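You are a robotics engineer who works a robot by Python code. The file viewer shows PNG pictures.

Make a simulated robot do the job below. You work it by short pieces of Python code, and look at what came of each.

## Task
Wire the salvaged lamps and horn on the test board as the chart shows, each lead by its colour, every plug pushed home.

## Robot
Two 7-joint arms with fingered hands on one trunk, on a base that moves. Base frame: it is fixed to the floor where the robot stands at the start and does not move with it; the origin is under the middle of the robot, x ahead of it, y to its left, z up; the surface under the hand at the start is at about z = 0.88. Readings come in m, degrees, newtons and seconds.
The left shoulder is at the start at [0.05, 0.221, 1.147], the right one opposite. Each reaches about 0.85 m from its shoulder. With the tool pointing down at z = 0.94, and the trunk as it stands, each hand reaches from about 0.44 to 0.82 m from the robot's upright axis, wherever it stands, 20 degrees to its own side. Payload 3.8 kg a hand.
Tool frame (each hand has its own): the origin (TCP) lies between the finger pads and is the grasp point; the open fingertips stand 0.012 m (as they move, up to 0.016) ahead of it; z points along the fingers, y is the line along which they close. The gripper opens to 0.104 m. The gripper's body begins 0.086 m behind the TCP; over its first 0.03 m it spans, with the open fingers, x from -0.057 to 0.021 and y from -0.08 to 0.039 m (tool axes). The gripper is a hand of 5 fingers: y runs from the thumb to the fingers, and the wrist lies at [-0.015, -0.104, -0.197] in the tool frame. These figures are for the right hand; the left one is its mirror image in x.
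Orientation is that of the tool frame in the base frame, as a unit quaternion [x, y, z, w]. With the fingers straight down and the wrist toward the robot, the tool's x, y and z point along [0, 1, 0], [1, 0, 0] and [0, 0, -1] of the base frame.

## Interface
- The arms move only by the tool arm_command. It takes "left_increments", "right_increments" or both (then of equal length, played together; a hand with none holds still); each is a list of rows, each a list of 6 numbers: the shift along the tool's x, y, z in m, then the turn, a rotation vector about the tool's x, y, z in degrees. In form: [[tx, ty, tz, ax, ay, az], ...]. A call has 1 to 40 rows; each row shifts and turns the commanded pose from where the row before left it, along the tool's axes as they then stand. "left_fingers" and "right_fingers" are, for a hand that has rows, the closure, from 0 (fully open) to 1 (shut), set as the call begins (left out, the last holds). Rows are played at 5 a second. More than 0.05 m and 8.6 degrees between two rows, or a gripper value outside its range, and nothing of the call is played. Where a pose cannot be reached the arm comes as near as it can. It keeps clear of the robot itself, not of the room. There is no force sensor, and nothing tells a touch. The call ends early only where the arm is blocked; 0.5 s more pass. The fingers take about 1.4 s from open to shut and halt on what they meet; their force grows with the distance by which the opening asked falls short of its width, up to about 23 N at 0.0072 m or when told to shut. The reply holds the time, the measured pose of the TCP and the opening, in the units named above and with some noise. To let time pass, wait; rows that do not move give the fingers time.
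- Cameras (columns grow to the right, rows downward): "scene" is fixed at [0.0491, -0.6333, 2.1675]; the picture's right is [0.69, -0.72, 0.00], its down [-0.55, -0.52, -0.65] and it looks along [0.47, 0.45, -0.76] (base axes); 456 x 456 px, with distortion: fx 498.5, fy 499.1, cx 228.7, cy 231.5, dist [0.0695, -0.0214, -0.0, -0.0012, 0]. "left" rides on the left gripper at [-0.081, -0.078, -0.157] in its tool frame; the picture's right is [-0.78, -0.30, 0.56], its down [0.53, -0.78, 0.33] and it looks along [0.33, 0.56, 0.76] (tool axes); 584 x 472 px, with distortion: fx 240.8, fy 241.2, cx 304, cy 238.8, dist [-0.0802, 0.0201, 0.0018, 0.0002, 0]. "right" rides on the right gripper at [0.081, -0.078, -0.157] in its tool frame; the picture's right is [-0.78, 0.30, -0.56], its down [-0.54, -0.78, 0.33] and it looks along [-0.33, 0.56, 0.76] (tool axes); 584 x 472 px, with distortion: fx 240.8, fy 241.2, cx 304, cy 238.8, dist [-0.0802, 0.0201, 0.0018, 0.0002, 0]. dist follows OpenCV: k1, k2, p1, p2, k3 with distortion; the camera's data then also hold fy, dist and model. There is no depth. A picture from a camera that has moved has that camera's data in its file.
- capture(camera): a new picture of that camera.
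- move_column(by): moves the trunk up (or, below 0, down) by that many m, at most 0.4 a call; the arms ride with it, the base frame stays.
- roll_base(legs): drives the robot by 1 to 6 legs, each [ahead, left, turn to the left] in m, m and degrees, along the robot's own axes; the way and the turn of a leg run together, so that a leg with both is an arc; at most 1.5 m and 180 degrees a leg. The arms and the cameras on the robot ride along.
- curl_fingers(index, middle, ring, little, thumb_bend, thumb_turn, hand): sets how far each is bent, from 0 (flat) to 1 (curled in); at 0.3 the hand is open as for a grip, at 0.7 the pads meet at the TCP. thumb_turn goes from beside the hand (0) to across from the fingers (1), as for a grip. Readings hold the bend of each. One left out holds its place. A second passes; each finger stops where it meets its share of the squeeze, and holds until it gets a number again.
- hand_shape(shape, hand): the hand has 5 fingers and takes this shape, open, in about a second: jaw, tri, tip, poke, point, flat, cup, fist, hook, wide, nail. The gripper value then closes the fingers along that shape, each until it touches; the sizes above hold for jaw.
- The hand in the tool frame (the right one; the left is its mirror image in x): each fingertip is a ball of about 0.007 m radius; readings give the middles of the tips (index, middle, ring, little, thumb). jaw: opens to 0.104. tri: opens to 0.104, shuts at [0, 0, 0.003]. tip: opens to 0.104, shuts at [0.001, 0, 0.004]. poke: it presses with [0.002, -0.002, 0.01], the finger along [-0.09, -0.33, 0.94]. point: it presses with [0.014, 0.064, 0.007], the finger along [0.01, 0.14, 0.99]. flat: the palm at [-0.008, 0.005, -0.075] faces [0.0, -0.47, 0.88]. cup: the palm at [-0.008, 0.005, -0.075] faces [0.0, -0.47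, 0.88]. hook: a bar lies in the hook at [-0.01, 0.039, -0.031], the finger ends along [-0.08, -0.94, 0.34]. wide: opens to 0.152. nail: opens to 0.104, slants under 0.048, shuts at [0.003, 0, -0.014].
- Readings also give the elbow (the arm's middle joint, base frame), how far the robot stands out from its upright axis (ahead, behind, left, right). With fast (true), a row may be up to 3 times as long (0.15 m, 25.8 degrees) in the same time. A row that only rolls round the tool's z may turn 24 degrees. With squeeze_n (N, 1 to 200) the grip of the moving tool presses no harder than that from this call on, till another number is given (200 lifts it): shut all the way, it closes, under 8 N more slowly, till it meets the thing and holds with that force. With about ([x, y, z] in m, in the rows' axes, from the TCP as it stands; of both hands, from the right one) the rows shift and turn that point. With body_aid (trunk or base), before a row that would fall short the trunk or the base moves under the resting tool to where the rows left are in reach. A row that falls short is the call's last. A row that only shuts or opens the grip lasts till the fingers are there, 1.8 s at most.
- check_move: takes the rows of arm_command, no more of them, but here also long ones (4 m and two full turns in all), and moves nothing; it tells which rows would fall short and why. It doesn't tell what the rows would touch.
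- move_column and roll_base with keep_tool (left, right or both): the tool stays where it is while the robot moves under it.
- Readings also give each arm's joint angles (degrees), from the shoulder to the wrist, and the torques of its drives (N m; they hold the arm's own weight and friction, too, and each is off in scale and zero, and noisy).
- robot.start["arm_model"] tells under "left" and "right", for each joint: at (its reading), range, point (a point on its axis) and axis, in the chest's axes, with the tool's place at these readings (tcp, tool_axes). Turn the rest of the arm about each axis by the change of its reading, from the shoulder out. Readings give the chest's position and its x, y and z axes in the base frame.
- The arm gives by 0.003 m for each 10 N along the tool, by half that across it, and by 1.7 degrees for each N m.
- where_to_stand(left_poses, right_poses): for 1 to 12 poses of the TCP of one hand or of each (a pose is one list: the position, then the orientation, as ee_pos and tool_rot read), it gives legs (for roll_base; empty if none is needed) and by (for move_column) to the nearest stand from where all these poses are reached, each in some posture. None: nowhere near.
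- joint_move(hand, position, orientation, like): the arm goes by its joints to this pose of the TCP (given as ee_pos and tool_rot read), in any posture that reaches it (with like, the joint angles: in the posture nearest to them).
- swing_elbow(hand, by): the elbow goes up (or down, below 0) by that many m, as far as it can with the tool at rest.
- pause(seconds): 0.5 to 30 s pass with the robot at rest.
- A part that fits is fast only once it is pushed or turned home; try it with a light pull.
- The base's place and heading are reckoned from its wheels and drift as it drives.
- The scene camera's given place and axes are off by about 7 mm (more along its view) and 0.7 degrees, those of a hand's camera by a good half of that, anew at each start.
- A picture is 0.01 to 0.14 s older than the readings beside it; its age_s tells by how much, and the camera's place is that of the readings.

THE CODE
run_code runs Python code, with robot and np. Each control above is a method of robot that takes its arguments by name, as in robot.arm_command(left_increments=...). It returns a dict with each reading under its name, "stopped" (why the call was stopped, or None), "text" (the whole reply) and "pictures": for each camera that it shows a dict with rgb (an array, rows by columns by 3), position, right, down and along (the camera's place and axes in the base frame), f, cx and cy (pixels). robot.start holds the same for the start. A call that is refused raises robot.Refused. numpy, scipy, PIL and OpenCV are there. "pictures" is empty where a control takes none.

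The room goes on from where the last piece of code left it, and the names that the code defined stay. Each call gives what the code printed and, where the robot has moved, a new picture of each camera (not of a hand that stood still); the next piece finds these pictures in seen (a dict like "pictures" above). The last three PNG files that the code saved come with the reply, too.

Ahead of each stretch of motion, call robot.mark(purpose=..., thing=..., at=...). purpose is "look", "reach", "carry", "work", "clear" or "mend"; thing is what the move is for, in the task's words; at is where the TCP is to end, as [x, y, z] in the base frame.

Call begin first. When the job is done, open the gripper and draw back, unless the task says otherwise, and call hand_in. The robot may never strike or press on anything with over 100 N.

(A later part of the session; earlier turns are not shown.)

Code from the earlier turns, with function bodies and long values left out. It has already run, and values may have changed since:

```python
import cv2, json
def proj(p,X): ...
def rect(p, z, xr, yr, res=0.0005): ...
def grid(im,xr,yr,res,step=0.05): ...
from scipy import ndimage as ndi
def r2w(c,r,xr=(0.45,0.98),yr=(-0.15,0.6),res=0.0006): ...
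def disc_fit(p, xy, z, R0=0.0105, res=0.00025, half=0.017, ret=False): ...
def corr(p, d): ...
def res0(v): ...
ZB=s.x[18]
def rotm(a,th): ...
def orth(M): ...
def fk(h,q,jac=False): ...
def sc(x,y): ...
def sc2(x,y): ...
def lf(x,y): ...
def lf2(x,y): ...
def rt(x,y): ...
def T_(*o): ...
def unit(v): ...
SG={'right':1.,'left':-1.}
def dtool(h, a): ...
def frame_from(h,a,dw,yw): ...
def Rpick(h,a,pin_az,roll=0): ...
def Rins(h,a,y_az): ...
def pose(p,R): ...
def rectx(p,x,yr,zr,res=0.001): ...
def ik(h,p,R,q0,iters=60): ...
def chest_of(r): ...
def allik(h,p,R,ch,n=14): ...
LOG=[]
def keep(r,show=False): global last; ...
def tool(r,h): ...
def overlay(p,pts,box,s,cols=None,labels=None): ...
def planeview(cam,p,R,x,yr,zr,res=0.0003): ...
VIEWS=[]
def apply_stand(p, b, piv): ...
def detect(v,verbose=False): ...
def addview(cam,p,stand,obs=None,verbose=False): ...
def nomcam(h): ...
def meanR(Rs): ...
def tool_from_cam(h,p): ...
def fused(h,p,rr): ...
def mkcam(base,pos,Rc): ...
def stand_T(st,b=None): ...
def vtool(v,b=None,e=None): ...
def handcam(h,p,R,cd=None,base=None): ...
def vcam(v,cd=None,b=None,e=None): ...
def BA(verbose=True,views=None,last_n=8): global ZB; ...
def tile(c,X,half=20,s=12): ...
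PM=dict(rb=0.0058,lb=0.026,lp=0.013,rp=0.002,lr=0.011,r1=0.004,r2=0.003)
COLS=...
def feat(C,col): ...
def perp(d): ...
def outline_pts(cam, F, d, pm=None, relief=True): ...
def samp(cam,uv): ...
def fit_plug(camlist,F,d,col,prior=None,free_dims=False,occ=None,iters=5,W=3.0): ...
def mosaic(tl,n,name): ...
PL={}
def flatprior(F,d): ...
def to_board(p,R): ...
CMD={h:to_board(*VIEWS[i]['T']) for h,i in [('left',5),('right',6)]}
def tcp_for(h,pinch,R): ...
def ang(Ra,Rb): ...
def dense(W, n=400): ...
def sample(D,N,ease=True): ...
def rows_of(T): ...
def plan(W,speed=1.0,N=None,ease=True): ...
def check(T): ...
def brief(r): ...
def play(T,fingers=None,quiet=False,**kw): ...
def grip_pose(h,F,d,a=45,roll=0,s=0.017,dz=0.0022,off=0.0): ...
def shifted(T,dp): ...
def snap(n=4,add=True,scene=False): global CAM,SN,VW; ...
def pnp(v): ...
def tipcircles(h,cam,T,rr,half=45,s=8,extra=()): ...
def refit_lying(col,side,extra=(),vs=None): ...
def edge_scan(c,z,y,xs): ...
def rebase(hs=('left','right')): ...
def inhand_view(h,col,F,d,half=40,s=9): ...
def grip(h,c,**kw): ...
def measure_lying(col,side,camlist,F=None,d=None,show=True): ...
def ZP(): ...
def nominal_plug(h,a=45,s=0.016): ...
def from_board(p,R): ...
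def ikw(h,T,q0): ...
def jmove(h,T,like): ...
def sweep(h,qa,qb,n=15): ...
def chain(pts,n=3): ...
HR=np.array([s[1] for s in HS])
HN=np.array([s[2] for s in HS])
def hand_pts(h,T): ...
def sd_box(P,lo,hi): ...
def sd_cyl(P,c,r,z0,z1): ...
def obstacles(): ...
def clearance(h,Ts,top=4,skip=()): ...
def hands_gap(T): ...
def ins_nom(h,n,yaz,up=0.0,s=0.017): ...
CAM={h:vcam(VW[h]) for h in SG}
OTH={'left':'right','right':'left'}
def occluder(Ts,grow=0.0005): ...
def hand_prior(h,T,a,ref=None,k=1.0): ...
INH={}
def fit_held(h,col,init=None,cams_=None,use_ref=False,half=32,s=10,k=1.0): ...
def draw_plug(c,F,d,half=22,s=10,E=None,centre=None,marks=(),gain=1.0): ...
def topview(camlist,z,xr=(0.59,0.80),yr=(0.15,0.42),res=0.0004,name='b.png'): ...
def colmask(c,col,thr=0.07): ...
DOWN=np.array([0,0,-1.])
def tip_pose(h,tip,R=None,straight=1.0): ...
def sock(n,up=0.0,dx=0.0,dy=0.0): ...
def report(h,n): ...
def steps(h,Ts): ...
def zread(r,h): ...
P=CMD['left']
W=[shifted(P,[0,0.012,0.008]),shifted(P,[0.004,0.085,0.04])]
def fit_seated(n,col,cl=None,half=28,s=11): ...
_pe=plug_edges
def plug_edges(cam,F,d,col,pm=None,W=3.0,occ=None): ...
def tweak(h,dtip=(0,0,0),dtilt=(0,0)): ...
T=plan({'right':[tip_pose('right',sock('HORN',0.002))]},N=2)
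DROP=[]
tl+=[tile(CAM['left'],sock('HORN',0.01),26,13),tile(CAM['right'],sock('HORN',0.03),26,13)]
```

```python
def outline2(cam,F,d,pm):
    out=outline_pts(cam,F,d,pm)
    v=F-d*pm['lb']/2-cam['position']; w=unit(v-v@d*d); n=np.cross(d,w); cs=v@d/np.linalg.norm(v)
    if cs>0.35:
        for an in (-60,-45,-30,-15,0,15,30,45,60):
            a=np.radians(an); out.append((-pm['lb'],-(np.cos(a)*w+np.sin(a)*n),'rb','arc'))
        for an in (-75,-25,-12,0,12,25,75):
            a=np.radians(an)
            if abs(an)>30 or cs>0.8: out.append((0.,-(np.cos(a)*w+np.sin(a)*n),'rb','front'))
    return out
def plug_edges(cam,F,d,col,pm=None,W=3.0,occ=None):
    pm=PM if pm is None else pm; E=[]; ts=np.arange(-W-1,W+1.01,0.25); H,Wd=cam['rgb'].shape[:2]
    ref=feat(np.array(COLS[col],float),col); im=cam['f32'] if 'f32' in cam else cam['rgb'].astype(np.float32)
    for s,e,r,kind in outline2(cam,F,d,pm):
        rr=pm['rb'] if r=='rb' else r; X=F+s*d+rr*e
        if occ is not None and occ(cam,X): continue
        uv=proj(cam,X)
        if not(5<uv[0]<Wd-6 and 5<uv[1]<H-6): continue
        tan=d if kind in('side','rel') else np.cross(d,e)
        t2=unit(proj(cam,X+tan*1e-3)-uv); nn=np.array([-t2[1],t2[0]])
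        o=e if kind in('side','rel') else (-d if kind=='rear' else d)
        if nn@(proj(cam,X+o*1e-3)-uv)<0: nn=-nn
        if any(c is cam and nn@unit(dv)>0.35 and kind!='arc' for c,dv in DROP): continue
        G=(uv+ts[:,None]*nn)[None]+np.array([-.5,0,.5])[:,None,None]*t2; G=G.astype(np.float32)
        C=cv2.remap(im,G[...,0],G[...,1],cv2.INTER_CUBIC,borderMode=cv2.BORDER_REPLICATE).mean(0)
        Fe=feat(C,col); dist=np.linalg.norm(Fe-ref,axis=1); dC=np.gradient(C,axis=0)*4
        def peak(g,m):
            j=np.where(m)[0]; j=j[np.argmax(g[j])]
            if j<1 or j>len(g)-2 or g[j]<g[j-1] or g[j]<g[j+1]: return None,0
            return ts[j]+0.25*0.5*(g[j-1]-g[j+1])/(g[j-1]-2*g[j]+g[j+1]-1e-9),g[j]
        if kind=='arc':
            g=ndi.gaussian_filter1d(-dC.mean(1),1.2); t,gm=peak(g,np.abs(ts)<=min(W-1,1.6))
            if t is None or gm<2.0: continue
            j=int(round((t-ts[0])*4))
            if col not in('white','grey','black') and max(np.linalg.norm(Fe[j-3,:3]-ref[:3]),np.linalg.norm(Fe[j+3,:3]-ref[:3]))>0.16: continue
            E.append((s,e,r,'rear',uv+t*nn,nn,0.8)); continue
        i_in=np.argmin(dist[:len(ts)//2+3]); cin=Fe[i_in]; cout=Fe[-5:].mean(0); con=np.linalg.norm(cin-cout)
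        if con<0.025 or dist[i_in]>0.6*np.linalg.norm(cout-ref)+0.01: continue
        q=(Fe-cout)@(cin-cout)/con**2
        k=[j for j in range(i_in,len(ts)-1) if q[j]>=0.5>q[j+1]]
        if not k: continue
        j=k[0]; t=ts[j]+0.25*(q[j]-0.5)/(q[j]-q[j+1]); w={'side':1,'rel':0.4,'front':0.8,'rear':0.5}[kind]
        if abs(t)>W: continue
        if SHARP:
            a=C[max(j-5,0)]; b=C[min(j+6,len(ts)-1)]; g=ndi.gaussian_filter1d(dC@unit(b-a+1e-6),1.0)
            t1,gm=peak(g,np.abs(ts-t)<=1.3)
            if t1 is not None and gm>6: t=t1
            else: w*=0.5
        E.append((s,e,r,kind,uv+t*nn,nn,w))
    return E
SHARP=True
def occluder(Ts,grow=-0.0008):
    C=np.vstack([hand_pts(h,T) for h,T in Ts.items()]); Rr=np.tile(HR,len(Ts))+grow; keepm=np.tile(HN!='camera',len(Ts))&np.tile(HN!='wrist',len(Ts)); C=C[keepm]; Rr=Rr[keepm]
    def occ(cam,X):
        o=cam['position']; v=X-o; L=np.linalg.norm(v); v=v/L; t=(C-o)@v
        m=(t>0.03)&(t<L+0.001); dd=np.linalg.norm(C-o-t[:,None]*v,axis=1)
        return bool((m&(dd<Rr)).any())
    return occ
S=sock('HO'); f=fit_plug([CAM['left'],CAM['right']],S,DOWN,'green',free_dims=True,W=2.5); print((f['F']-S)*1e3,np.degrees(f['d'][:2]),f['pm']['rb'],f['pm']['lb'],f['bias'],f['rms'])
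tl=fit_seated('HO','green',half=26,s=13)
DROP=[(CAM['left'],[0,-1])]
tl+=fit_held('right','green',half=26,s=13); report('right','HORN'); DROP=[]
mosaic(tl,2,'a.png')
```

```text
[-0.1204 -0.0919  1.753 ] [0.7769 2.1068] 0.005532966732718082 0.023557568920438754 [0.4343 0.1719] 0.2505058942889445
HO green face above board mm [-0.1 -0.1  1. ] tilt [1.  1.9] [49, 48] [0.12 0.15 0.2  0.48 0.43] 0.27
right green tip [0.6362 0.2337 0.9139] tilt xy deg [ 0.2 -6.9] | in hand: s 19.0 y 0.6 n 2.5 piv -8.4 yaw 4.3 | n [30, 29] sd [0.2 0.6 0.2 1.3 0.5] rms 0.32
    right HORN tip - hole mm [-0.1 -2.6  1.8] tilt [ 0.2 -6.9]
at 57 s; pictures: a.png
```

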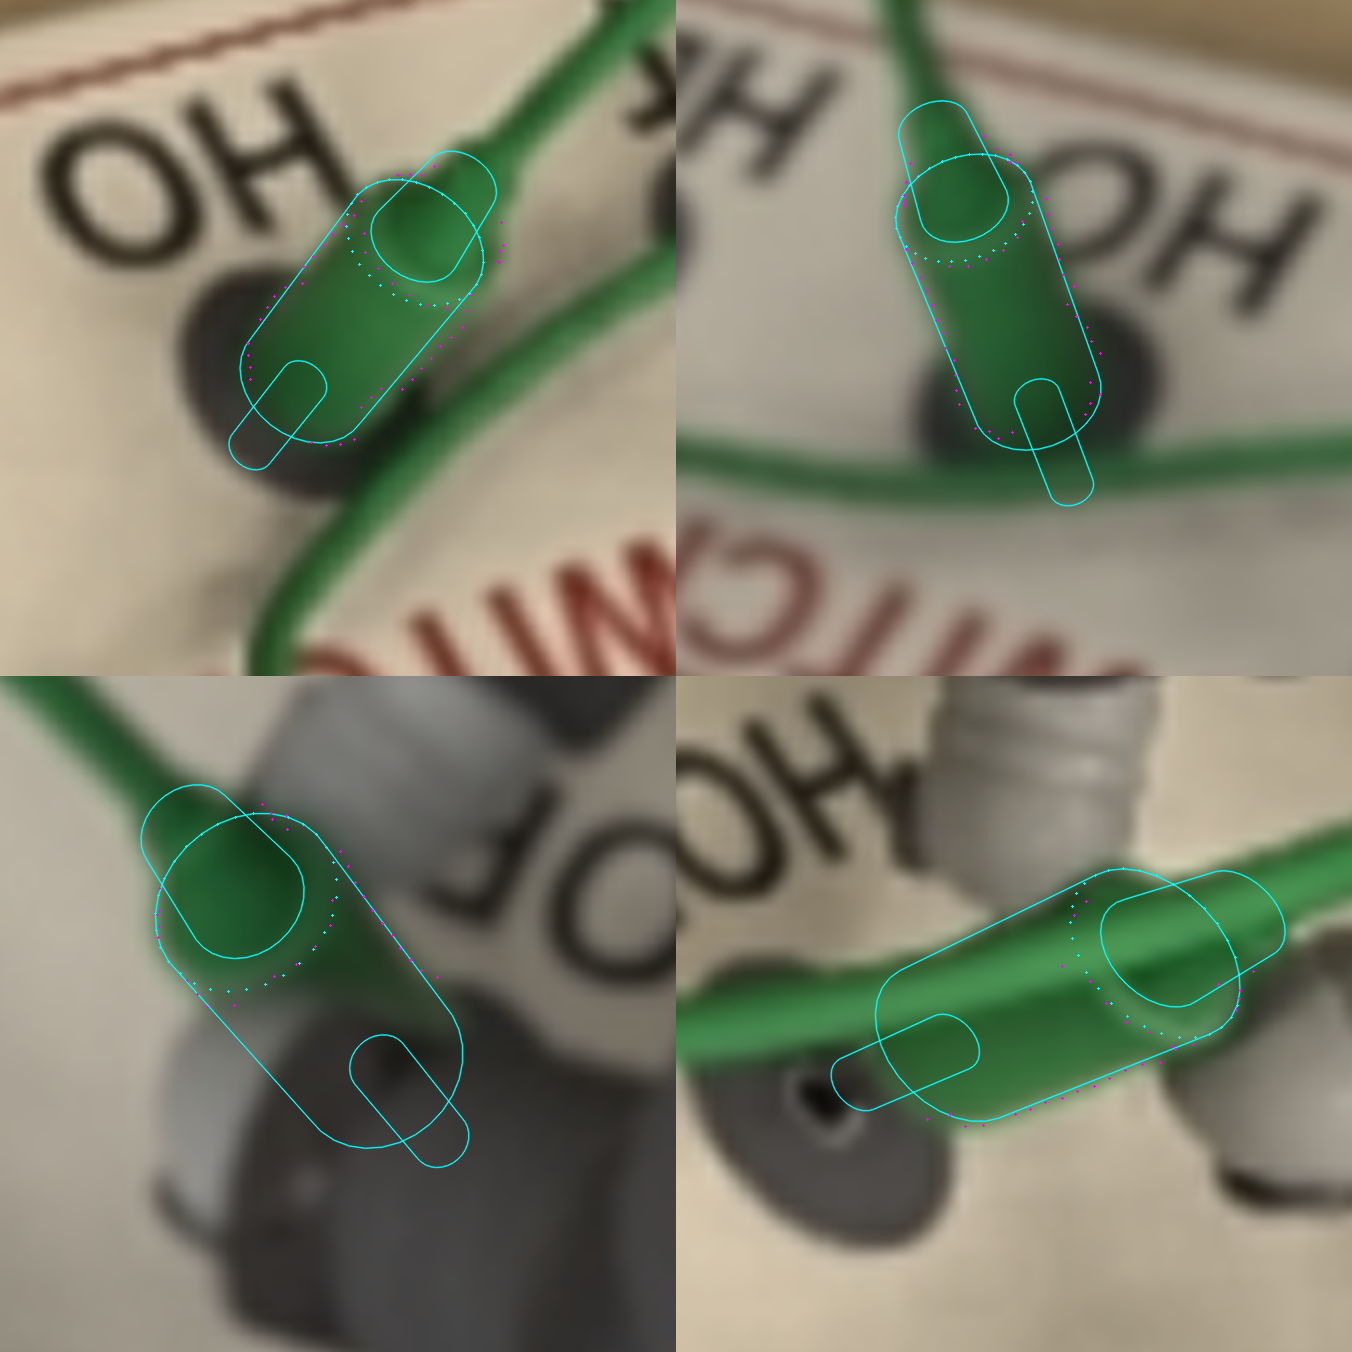

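```python
def side_profile(c,F,d,off,ss):
    v=F-c['position']; n=unit(np.cross(d,v)); X=F+np.outer(ss,d)+off*n
    return samp(c,proj(c,X)[None])[0]
import matplotlib; matplotlib.use('Agg')
import matplotlib.pyplot as plt
rows=[]
for vi,v in enumerate(VIEWS):
    if v['cam']=='scene' or vi<8: continue
    c=vcam(v)
    for col in ['white','orange','blue','red']:
        for side in ['left','right']:
            F,d=PL[col,side]; w=F-d*0.012-c['position']; L=np.linalg.norm(w); uv=proj(c,F)
            if L<0.36 and abs(w@d/L)<0.3 and 15<uv[0]<570 and 15<uv[1]<455 and not occluder({v['cam']:vtool(v)},0.006)(c,F): rows.append((L,vi,col,side,w@d/L))
rows.sort(); tl=[]
for L,vi,col,side,cs in rows[:8]:
    c=vcam(VIEWS[vi]); F,d=PL[col,side]
    f=fit_plug([c],F,d,col,prior=lambda F,d:np.array([(F[2]-ZP())/0.0001,d[2]/0.005]),free_dims=True,W=2.5)
    print(round(L,3),vi,col,side,round(cs,2),'rb',round(f['pm']['rb']*1e3,2),'lb',round(f['pm']['lb']*1e3,2),f['bias'].round(2),round(f['rms'],2))
    ss=np.arange(-0.040,0.020,0.0001); oo=np.arange(-0.010,0.010,0.0001); n=unit(np.cross(f['d'],f['F']-c['position']))
    G=f['F']+ss[None,:,None]*f['d']+oo[:,None,None]*n; im=np.clip(samp(c,proj(c,G)),0,255).astype(np.uint8).copy()
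    for s_ in (-0.035,-0.025,0,0.010,0.015): cv2.line(im,(int((s_+0.04)/0.0001),0),(int((s_+0.04)/0.0001),35),(0,255,255),1); cv2.line(im,(int((s_+0.04)/0.0001),165),(int((s_+0.04)/0.0001),200),(0,255,255),1)
    tl.append(im)
mosaic(tl,2,'a.png')
```

```text
Traceback (most recent call last):
  File "code61", line 5, in <module>
    import matplotlib; matplotlib.use('Agg')
    ^^^^^^^^^^^^^^^^^
ModuleNotFoundError: No module named 'matplotlib'
at 57 s; pictures: none, as the robot has not moved
```

```python
rows=[]
for vi,v in enumerate(VIEWS):
    if v['cam']=='scene' or vi<8: continue
    c=vcam(v)
    for col in ['white','orange','blue','red']:
        for side in ['left','right']:
            F,d=PL[col,side]; w=F-d*0.012-c['position']; L=np.linalg.norm(w); uv=proj(c,F)
            if L<0.36 and abs(w@d/L)<0.3 and 15<uv[0]<570 and 15<uv[1]<455 and not occluder({v['cam']:vtool(v)},0.006)(c,F): rows.append((L,vi,col,side,w@d/L))
rows.sort(); tl=[]; seen_=set()
for L,vi,col,side,cs in rows:
    if (col,side) in seen_: continue
    seen_.add((col,side))
    c=vcam(VIEWS[vi]); F,d=PL[col,side]
    f=fit_plug([c],F,d,col,prior=lambda F,d:np.array([(F[2]-ZP())/0.0001,d[2]/0.005]),free_dims=True,W=2.5)
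    print(round(L,3),vi,col,side,round(cs,2),'rb',round(f['pm']['rb']*1e3,2),'lb',round(f['pm']['lb']*1e3,2),f['bias'].round(2),round(f['rms'],2))
    ss=np.arange(-0.040,0.020,0.0001); oo=np.arange(-0.010,0.010,0.0001); n=unit(np.cross(f['d'],f['F']-c['position']))
    G=f['F']+ss[None,:,None]*f['d']+oo[:,None,None]*n; im=np.clip(samp(c,proj(c,G)),0,255).astype(np.uint8).copy()
    for s_ in (-0.035,-0.025,0,0.010,0.015): cv2.line(im,(int((s_+0.04)/0.0001),0),(int((s_+0.04)/0.0001),35),(0,255,255),1); cv2.line(im,(int((s_+0.04)/0.0001),165),(int((s_+0.04)/0.0001),200),(0,255,255),1)
    tl.append(im)
mosaic(tl,2,'a.png')
```

```text
0.289 13 blue left 0.23 rb 5.61 lb 25.01 [0.08] 0.06
0.31 13 orange left 0.29 rb 5.3 lb 25.87 [0.01] 0.12
0.329 26 white right 0.25 rb 5.43 lb 24.84 [-0.05] 0.15
0.353 13 red left 0.1 rb 5.79 lb 25.28 [0.06] 0.05
at 57 s; pictures: a.png
```

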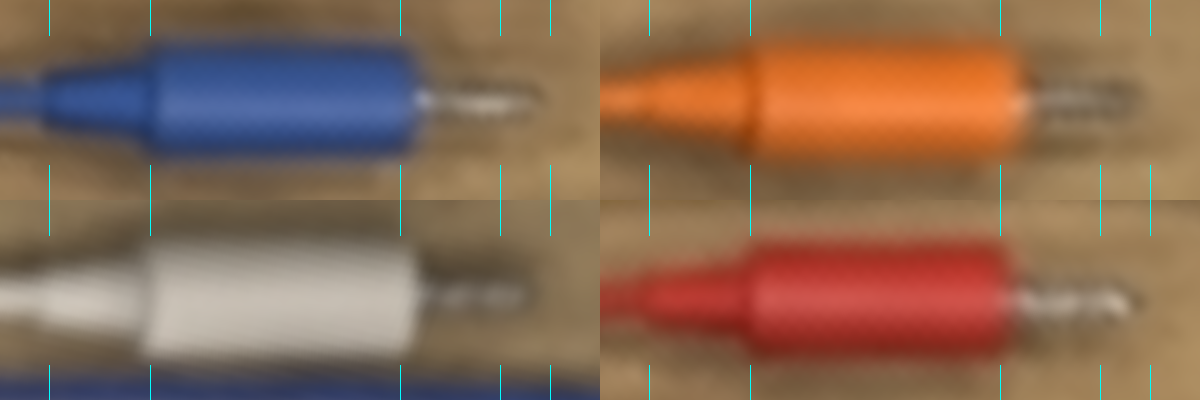

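```python
PM.update(lb=0.0252,lr=0.010,rb=0.0055,lp=0.0135,r1=0.0038,r2=0.0027)
fit_seated('HO','green')
DROP=[(CAM['left'],[0,-1])]
fit_held('right','green'); report('right','HORN'); DROP=[]
rebase(['right'])
A=tip_pose('right',sock('HORN',0.002),straight=0.75); print(clearance('right',shifted(A,[0,0,-0.016])))
T=plan({'right':[A]},N=2)
r=play(T); snap()
DROP=[(CAM['left'],[0,-1])]
tl=fit_held('right','green',half=26,s=13); report('right','HORN'); DROP=[]
mosaic(tl,2,'a.png')
```

```text
HO green face above board mm [-0.   0.1  0.4] tilt [1.2 2.3] [49, 48] [0.12 0.16 0.21 0.48 0.41] 0.27
right green tip [0.6361 0.2331 0.9128] tilt xy deg [ 0.2 -7.4] | in hand: s 19.6 y 0.6 n 2.3 piv -8.9 yaw 4.2 | n [29, 28] sd [0.2 0.5 0.2 1.1 0.5] rms 0.29
    right HORN tip - hole mm [-0.1 -3.2  0.7] tilt [ 0.2 -7.4]
[(2, 'board', 'little'), (7, 'battery', 'wrist'), (13, 'headlamp', 'thumb'), (16, 'horn', 'thumb')]
t 58.2 stopped None chest [0.205, 0.2461, 1.0642]
right pos [0.6402 0.2294 0.948 ] err mm [ 0.8 -2.  -1.8] deg 0.24 open 0.0083 q [104, 65, -87, 126, -89, 35, -111] elbow [0.39, -0.23, 1.06] tips [0.0021, 0.0094, 0.0041] [-0.0015, -0.011, 0.0032]
left pos [0.7206 0.384  0.9697] err mm [ 0.1  1.  -1.2] deg 0.21 open 0.021 q [87, 70, -62, 117, 86, -48, 61] elbow [0.37, 0.73, 1.03] tips [0.0003, 0.0187, 0.004] [-0.0001, -0.0191, 0.0028]
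right sockets ['L', 'IN', 'F', 'HL', 'HO', 'R', 'RIGHT', 'LEFT', 'TAIL'] e [0.2 0.6 0.1] [-0.04 -0.06 -0.03] rms 0.05 | true-cmd [ 0.  -1.4 -1.3] [-0.12  0.19 -0.06]
left sockets ['HL', 'T', 'FEED', 'RIGHT', 'LEFT', 'TAIL'] e [-0.3 -0.4  0.4] [0.03 0.04 0.04] rms 0.06 | true-cmd [-0.6  0.7  0.1] [ 0.16  0.15 -0.03]
right green tip [0.636  0.235  0.9125] tilt xy deg [-0.7 -1.3] | in hand: s 19.8 y 0.7 n 2.1 piv -8.2 yaw 3.8 | n [26, 31] sd [0.1 0.3 0.2 0.7 0.4] rms 0.29
    right HORN tip - hole mm [-0.2 -1.3  0.4] tilt [-0.7 -1.3]
at 58 s; pictures: scene, right, a.png
```

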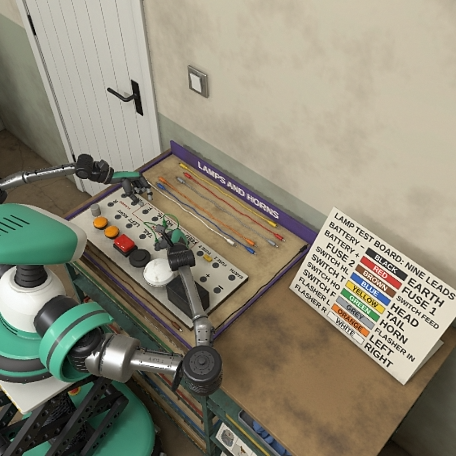

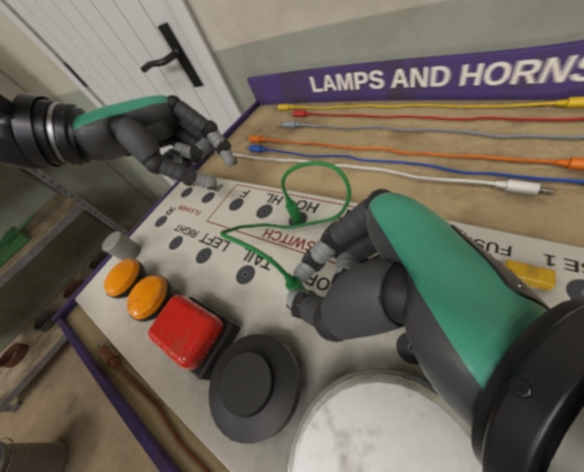

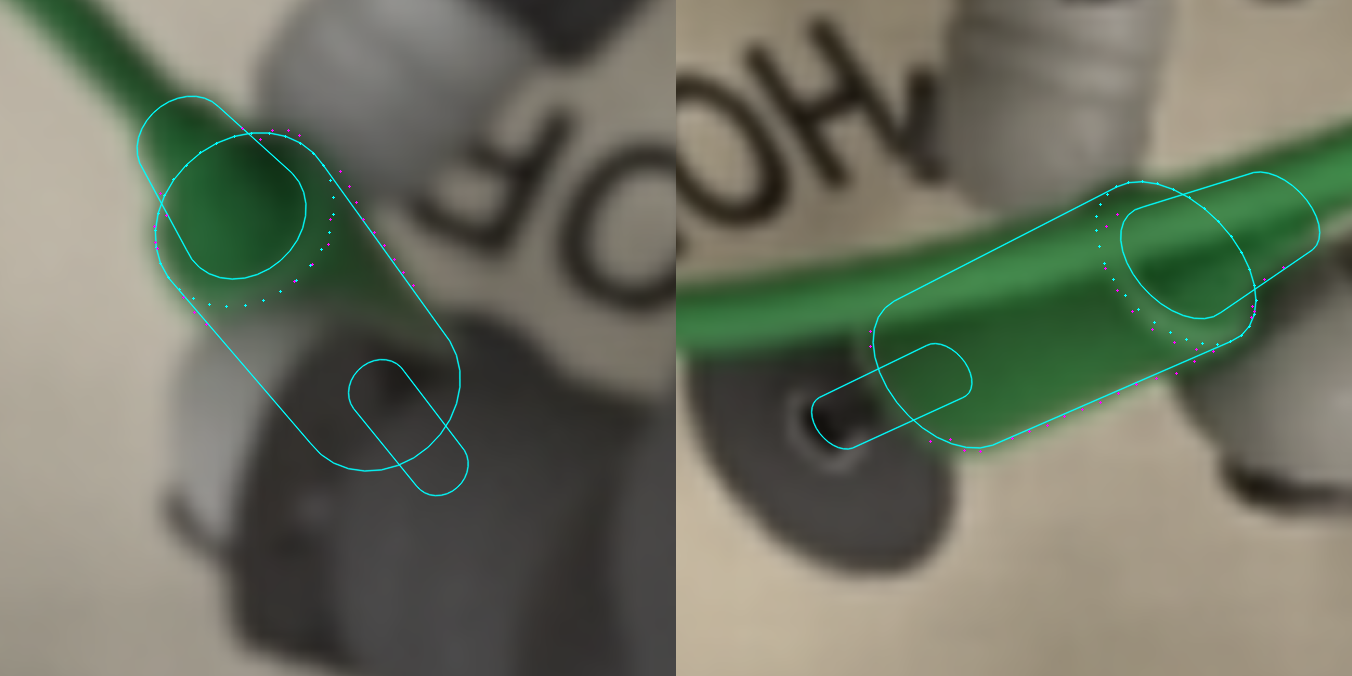

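```python
rebase(['right'])
T=steps('right',[tip_pose('right',sock('HORN',z,0,0.0002),straight=0) for z in (0.001,0.0,-0.003,-0.006,-0.009)])
r=play(T); snap(add=False); print(r['right_joint torques'],LOG[-2]['right_joint torques'])
DROP=[(CAM['left'],[0,-1])]
tl=fit_held('right','green',half=26,s=13); report('right','HORN'); DROP=[]
mosaic(tl,2,'a.png')
```

```text
t 59.7 stopped None chest [0.2046, 0.2459, 1.0643]
right pos [0.64   0.2317 0.9405] err mm [0.3 0.2 1.4] deg 0.12 open 0.0079 q [103, 65, -87, 126, -90, 34, -111] elbow [0.4, -0.22, 1.05] tips [0.0017, 0.0088, 0.0036] [-0.0004, -0.0107, 0.0026]
left pos [0.7204 0.3839 0.9697] err mm [-0.1  0.9 -1.2] deg 0.21 open 0.021 q [87, 70, -62, 117, 86, -48, 61] elbow [0.37, 0.73, 1.03] tips [0.0003, 0.0187, 0.004] [-0.0001, -0.0191, 0.0028]
right sockets ['L', 'IN', 'F', 'HL', 'HO', 'R', 'RIGHT', 'LEFT', 'TAIL'] e [-0.   0.4  0.4] [-0.03 -0.02  0.04] rms 0.06 | true-cmd [ 0.  -0.   1.5] [ 0.11 -0.09  0.04]
left sockets ['HL', 'T', 'FEED', 'FUSE2', 'EARTH', 'RIGHT', 'LEFT', 'TAIL'] e [-0.3 -0.3  0.4] [0.02 0.02 0.04] rms 0.07 | true-cmd [-0.8  0.7  0.1] [ 0.15  0.14 -0.04]
[8.25, -0.42, 6.85, 0.39, -0.08, -0.47, -0.08] [10.35, -0.71, 8.6, 0.03, 0.02, -1.14, 0.04]
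right green tip [0.6358 0.2356 0.9058] tilt xy deg [-0.9 -4.1] | in hand: s 18.8 y 0.4 n 2.9 piv -10.9 yaw 2.9 | n [27, 28] sd [0.2 0.5 0.2 1.1 0.5] rms 0.3
    right HORN tip - hole mm [-0.4 -0.7 -6.3] tilt [-0.9 -4.1]
at 60 s; pictures: scene, right, a.png
```

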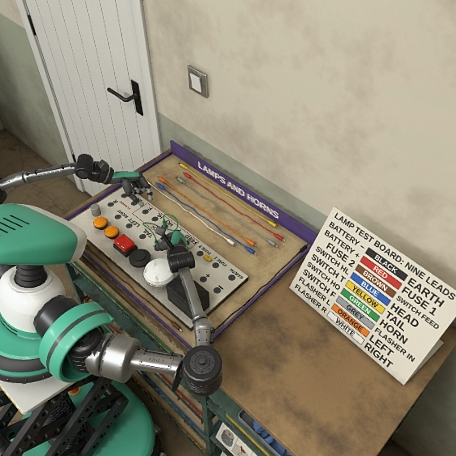

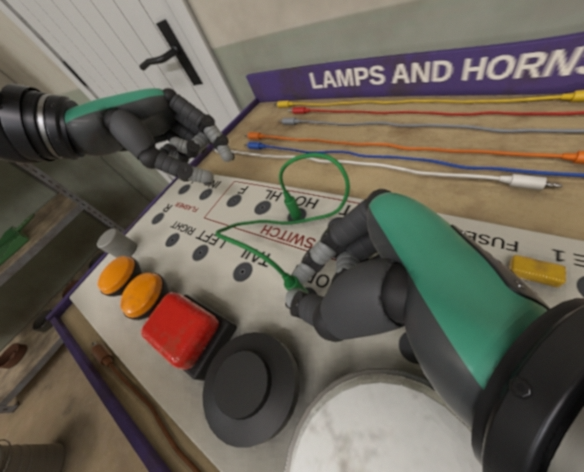

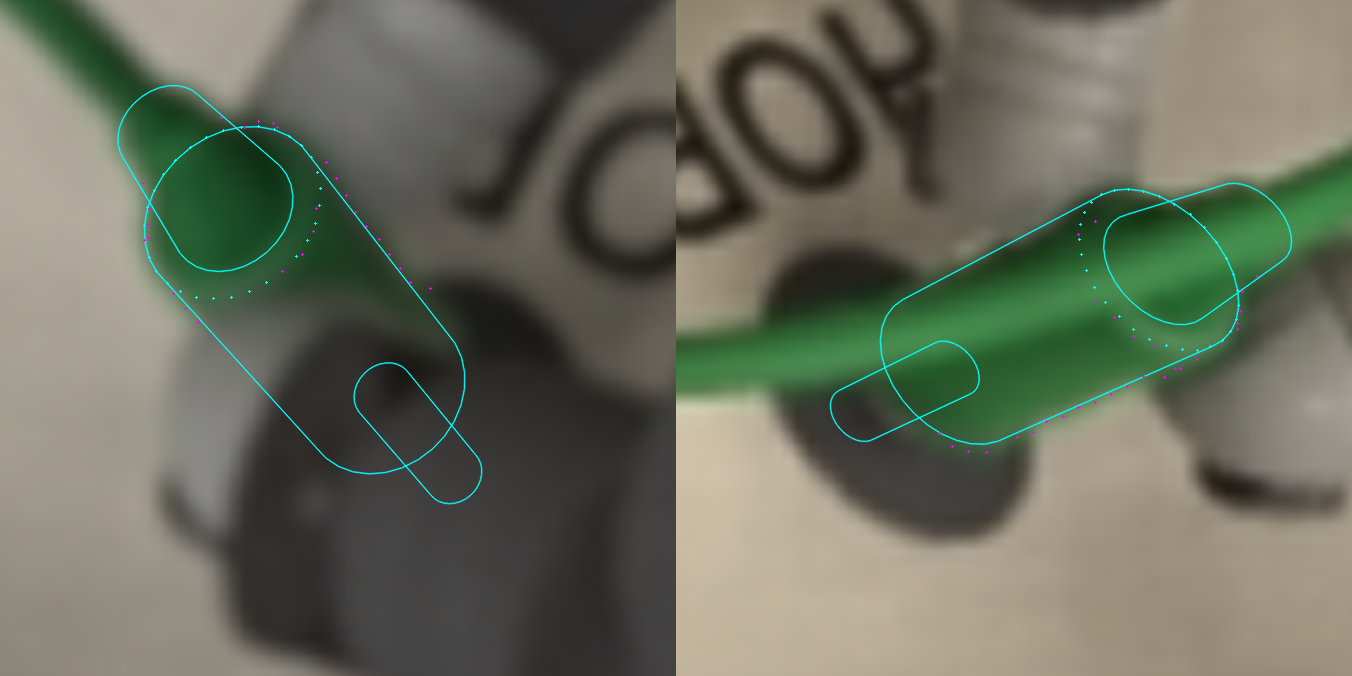

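```python
base=CMD['right']
T=steps('right',[shifted(base,[0,-0.0003,-z]) for z in (0.002,0.005,0.008,0.011,0.0135)])
r=play(T,squeeze_n=14); snap(add=False); print(r['right_joint torques'])
DROP=[(CAM['left'],[0,-1])]
tl=fit_held('right','green',half=26,s=13); report('right','HORN'); DROP=[]
mosaic(tl,2,'a.png')
```

```text
t 61.1 stopped None chest [0.2063, 0.244, 1.065]
right pos [0.6411 0.2286 0.9286] err mm [ 1.4 -2.6  3. ] deg 0.32 open 0.0045 q [101, 65, -88, 125, -92, 32, -111] elbow [0.4, -0.23, 1.05] tips [0.0027, 0.0044, 0.0029] [-0.0017, -0.0057, 0.0007]
left pos [0.7203 0.3837 0.971 ] err mm [-0.2  0.7  0.1] deg 0.21 open 0.021 q [87, 70, -62, 117, 86, -48, 61] elbow [0.37, 0.73, 1.03] tips [0.0003, 0.0187, 0.004] [-0.0001, -0.0191, 0.0028]
right sockets ['L', 'IN', 'F', 'HL', 'R', 'RIGHT', 'LEFT', 'TAIL'] e [-0.7 -0.3 -0.1] [ 0.01  0.01 -0.08] rms 0.04 | true-cmd [ 1.5 -2.9  3.2] [ 0.22 -0.19 -0.19]
left sockets ['HL', 'T', 'FEED', 'FUSE2', 'EARTH', 'RIGHT', 'LEFT', 'TAIL'] e [-0.3  0.1 -0.2] [0.06 0.03 0.02] rms 0.07 | true-cmd [-0.8 -0.2  0.3] [ 0.21  0.13 -0.04]
[7.38, -2.91, 5.57, 3.4, 0.35, -0.44, -0.07]
right green tip [0.6368 0.2306 0.8972] tilt xy deg [ 4.2 -3.6] | in hand: s 15.9 y -3.6 n 1.9 piv -11.5 yaw 7.9 | n [12, 28] sd [0.2 0.7 0.7 1.  0.7] rms 0.51
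    right HORN tip - hole mm [  0.6  -5.7 -14.9] tilt [ 4.2 -3.6]
at 61 s; pictures: scene, right, a.png
```

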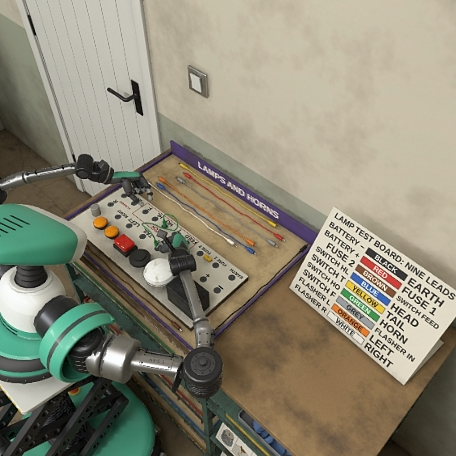

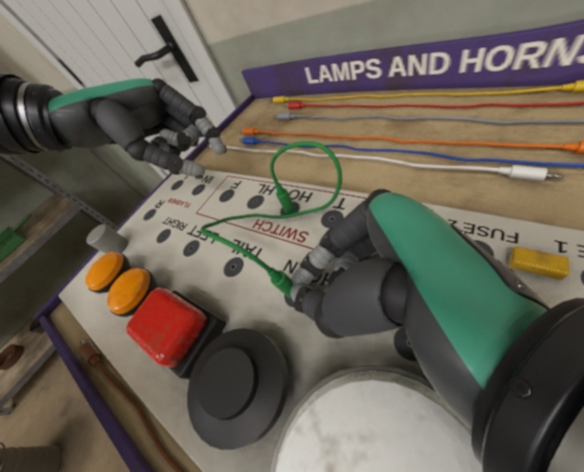

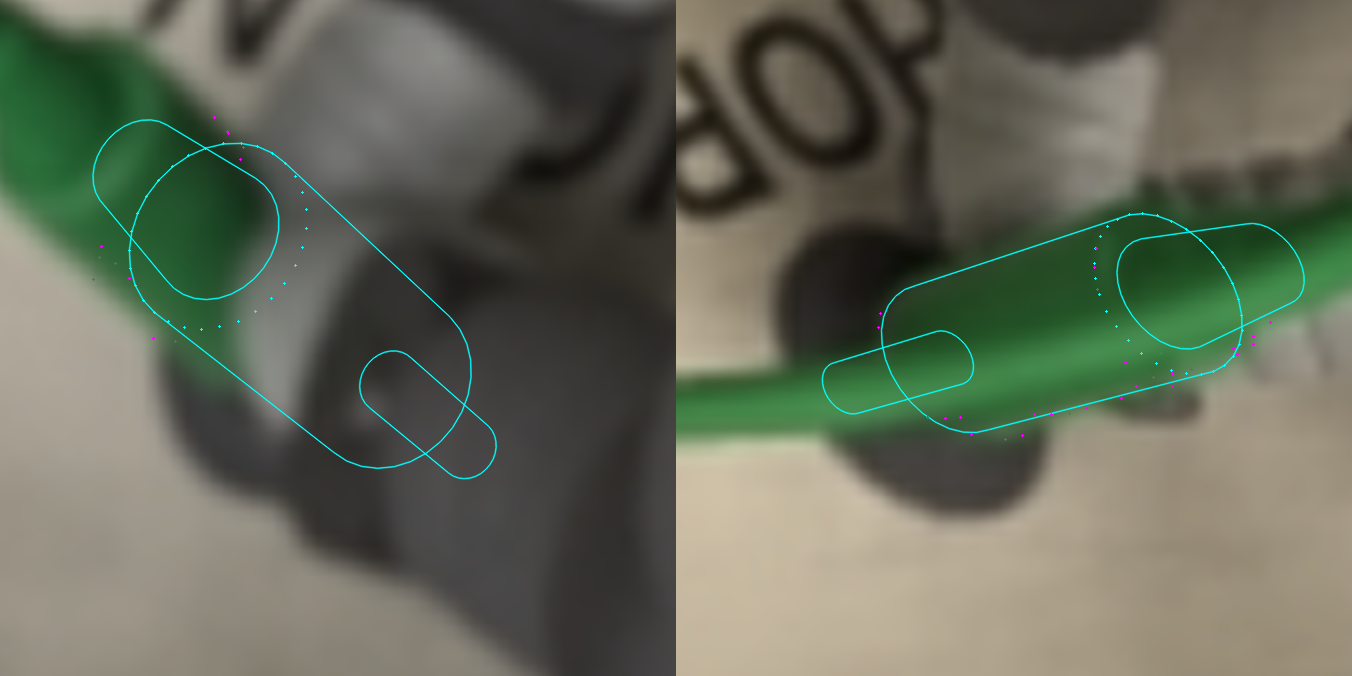

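```python
def fit_standing(n,col,gap=0.005,cl=None,half=26,s=13,d0=DOWN,quiet=False):
    cl=[CAM['left'],CAM['right']] if cl is None else cl; S=sock(n); d0=unit(d0)
    def pr(F,d):
        X=F+d*((ZB-0.003-F[2])/d[2]); return np.r_[(X-S)[:2]/0.0004,d[:2]/0.12]
    f=fit_plug(cl,sock(n,-0.003)-d0*(gap+0.003),d0,col,prior=pr,occ=occluder({g:vtool(VW[g]) for g in SG}),iters=8,W=2.5)
    print(n,col,'face - socket mm',((f['F']-S)*1e3).round(1),'tilt',np.degrees(f['d'][:2]).round(1),f['n'],f['sd'].round(2),round(f['rms'],2))
    STAND_[n]=(f['F'],f['d'])
    return [draw_plug(c,f['F'],f['d'],half,s,E) for c,E in zip(cl,f['Es'])]
STAND_={}
DROP=[(CAM['left'],[0,1])]
tl=fit_standing('HORN','green',0.005,d0=[0,-0.08,-1],half=32,s=10); DROP=[]
mosaic(tl,2,'a.png')
```

```text
HORN green face - socket mm [-0.5  1.9  6.7] tilt [ 2.9 -3.9] [26, 39] [0.12 0.35 0.19 0.79 0.34] 0.28
at 61 s; pictures: a.png
```

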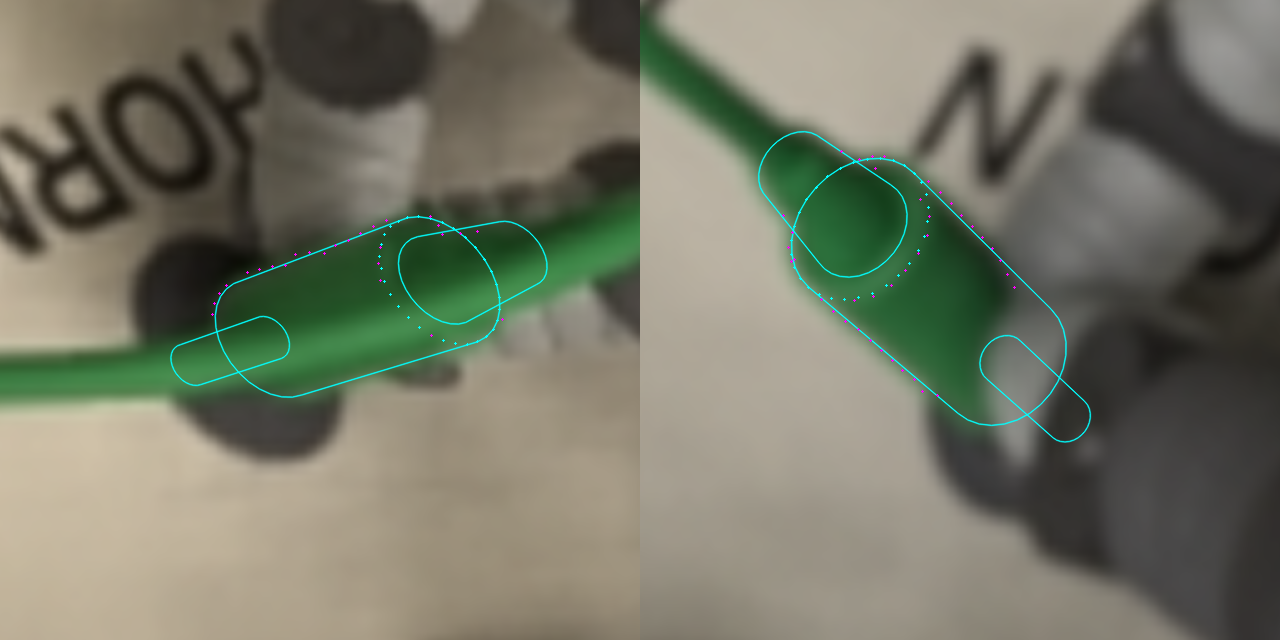

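```python
NEUT={'right':np.array([0.0,-0.0015,0.004]),'left':np.array([0.0,-0.0005,0.004])}
def regrip_pose(h,n,gap,R,s=0.019): return (sock(n,gap+s)-R@NEUT[h],R)
def yaz_of(R): return np.degrees(np.arctan2(R[1,1],R[0,1]))
G=regrip_pose('right','HORN',0.0067,Rins('right',45,yaz_of(CMD['right'][1])))
print(yaz_of(G[1]),ang(G[1],CMD['right'][1]),clearance('right',shifted(G,[0,0,-0.0067])))
robot.mark(purpose='mend',thing='green plug in HORN',at=G[0].tolist())
P=CMD['right']
T={'right':[P,shifted(P,[0,-0.002,0.004])]+sample(dense([shifted(P,[0,-0.002,0.004]),shifted(G,[0,-0.006,0]),G]),3)[1:]}
r=play(T,{'right':0.8}); snap(add=False)
DROP=[(CAM['left'],[0,1])]
tl=fit_standing('HORN','green',0.0067,half=32,s=10); DROP=[]
def rel_to_pinch(h,F,d,s=0.019):
    p,R=vtool(VW[h]); X=F-d*s-(p+R@NEUT[h]); y=R[:,1]; n=unit(np.cross(y,d))*SG[h]
    print('   plug rel. to pads mm: along',round(X@d*1e3,1),'y',round(X@y*1e3,1),'outward',round(X@n*1e3,1)); return X
rel_to_pinch('right',*STAND_['HORN'])
mosaic(tl,2,'a.png')
```

```text
12.4768312175715 8.5722512710399 [(11, 'board', 'thumb'), (13, 'horn', 'thumb'), (14, 'headlamp', 'thumb'), (22, 'battery', 'wrist')]
t 62.4 stopped None chest [0.2061, 0.2461, 1.0639]
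right pos [0.6373 0.2357 0.9408] err mm [-1.   1.9  0.2] deg 0.36 open 0.0219 q [104, 64, -87, 128, -101, 37, -105] elbow [0.4, -0.22, 1.06] tips [-0.0005, 0.0188, 0.0048] [-0.0008, -0.0179, 0.0022]
left pos [0.72   0.3844 0.9711] err mm [-0.5  1.4  0.2] deg 0.21 open 0.021 q [87, 70, -62, 117, 86, -48, 61] elbow [0.37, 0.73, 1.03] tips [0.0003, 0.0187, 0.004] [-0.0001, -0.0191, 0.0028]
right sockets ['L', 'IN', 'F', 'HL', 'HO', 'R', 'RIGHT', 'LEFT', 'TAIL'] e [ 0.8  0.4 -0.1] [-0.03 -0.05 -0.04] rms 0.08 | true-cmd [-0.6  1.5  0.1] [ 0.28 -0.07 -0.06]
left sockets ['HL', 'T', 'FEED', 'FUSE2', 'EARTH', 'RIGHT', 'LEFT', 'TAIL'] e [ 0.3  0.1 -0.1] [ 0.07 -0.01  0.  ] rms 0.07 | true-cmd [-0.6  1.2  0.1] [ 0.14  0.14 -0.04]
HORN green face - socket mm [-0.1  0.6  7.1] tilt [ 3.5 -4. ] [29, 34] [0.17 0.22 0.2  0.49 0.45] 0.27
   plug rel. to pads mm: along -0.2 y -0.6 outward 0.6
at 62 s; pictures: scene, right, a.png
```

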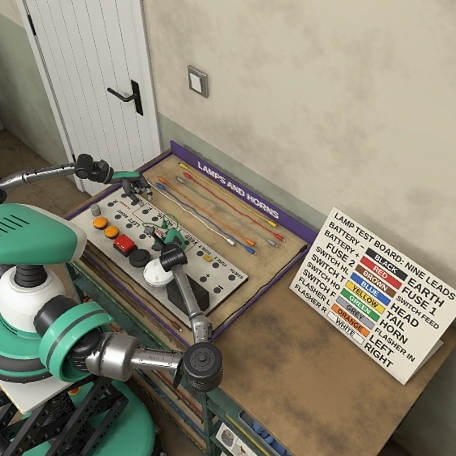

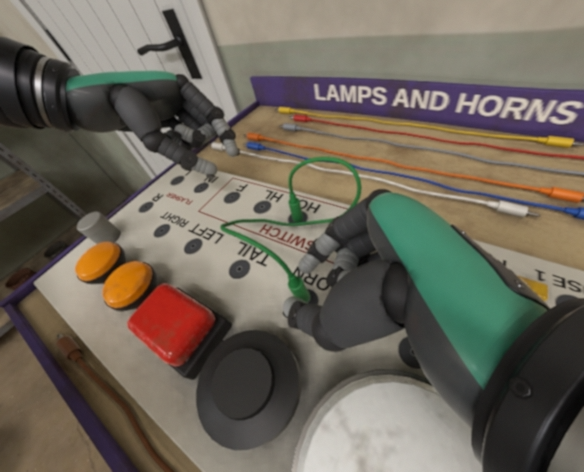

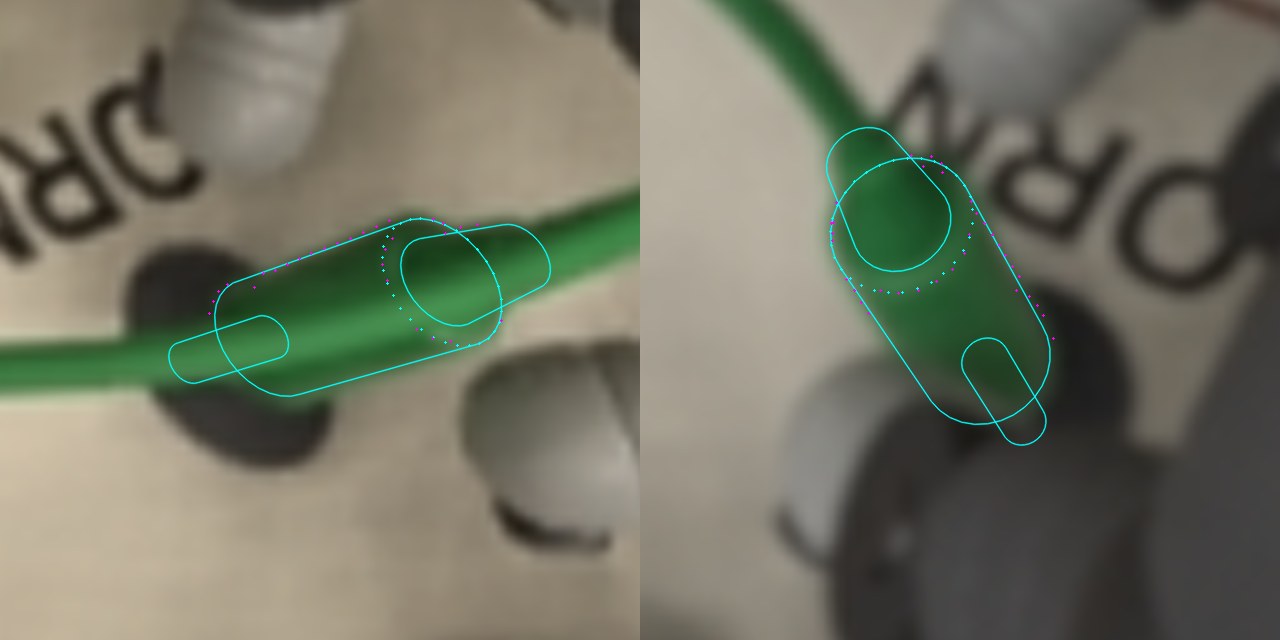

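```python
def ballcircle(im,cam,X,r,uv0,half,s,col=(255,255,0)):
    v=unit(X-cam['position']); a,b=perp(v); th=np.linspace(0,2*np.pi,40)
    pts=(proj(cam,X+r*(np.outer(np.cos(th),a)+np.outer(np.sin(th),b)))-uv0+half)*s
    cv2.polylines(im,[(pts*16).astype(np.int32)],True,col,1,cv2.LINE_AA,4)
tl=[]
for h in ['right','left']:
    p,R=vtool(VW[h])
    for cn in [OTH[h]]:
        cam=CAM[cn]; X0=p+R@[0,0,-0.015]; half,s=60,6; im=tile(cam,X0,half,s); uv0=proj(cam,X0)
        for t in LOG[-1][h+'_fingertips']: ballcircle(im,cam,p+R@np.array(t),0.007,uv0,half,s)
        tl.append(im)
        pv=planeview(cam,p,R,0.0,(-0.072,0.072),(-0.114,0.03),0.0002); tl.append(pv[:720,:720]); print(h,R.T@unit(p-cam['position']))
mosaic(tl,2,'a.png')
```

```text
right [-0.9888 -0.1487  0.0132]
left [ 0.8588  0.4846 -0.1658]
at 62 s; pictures: a.png
```

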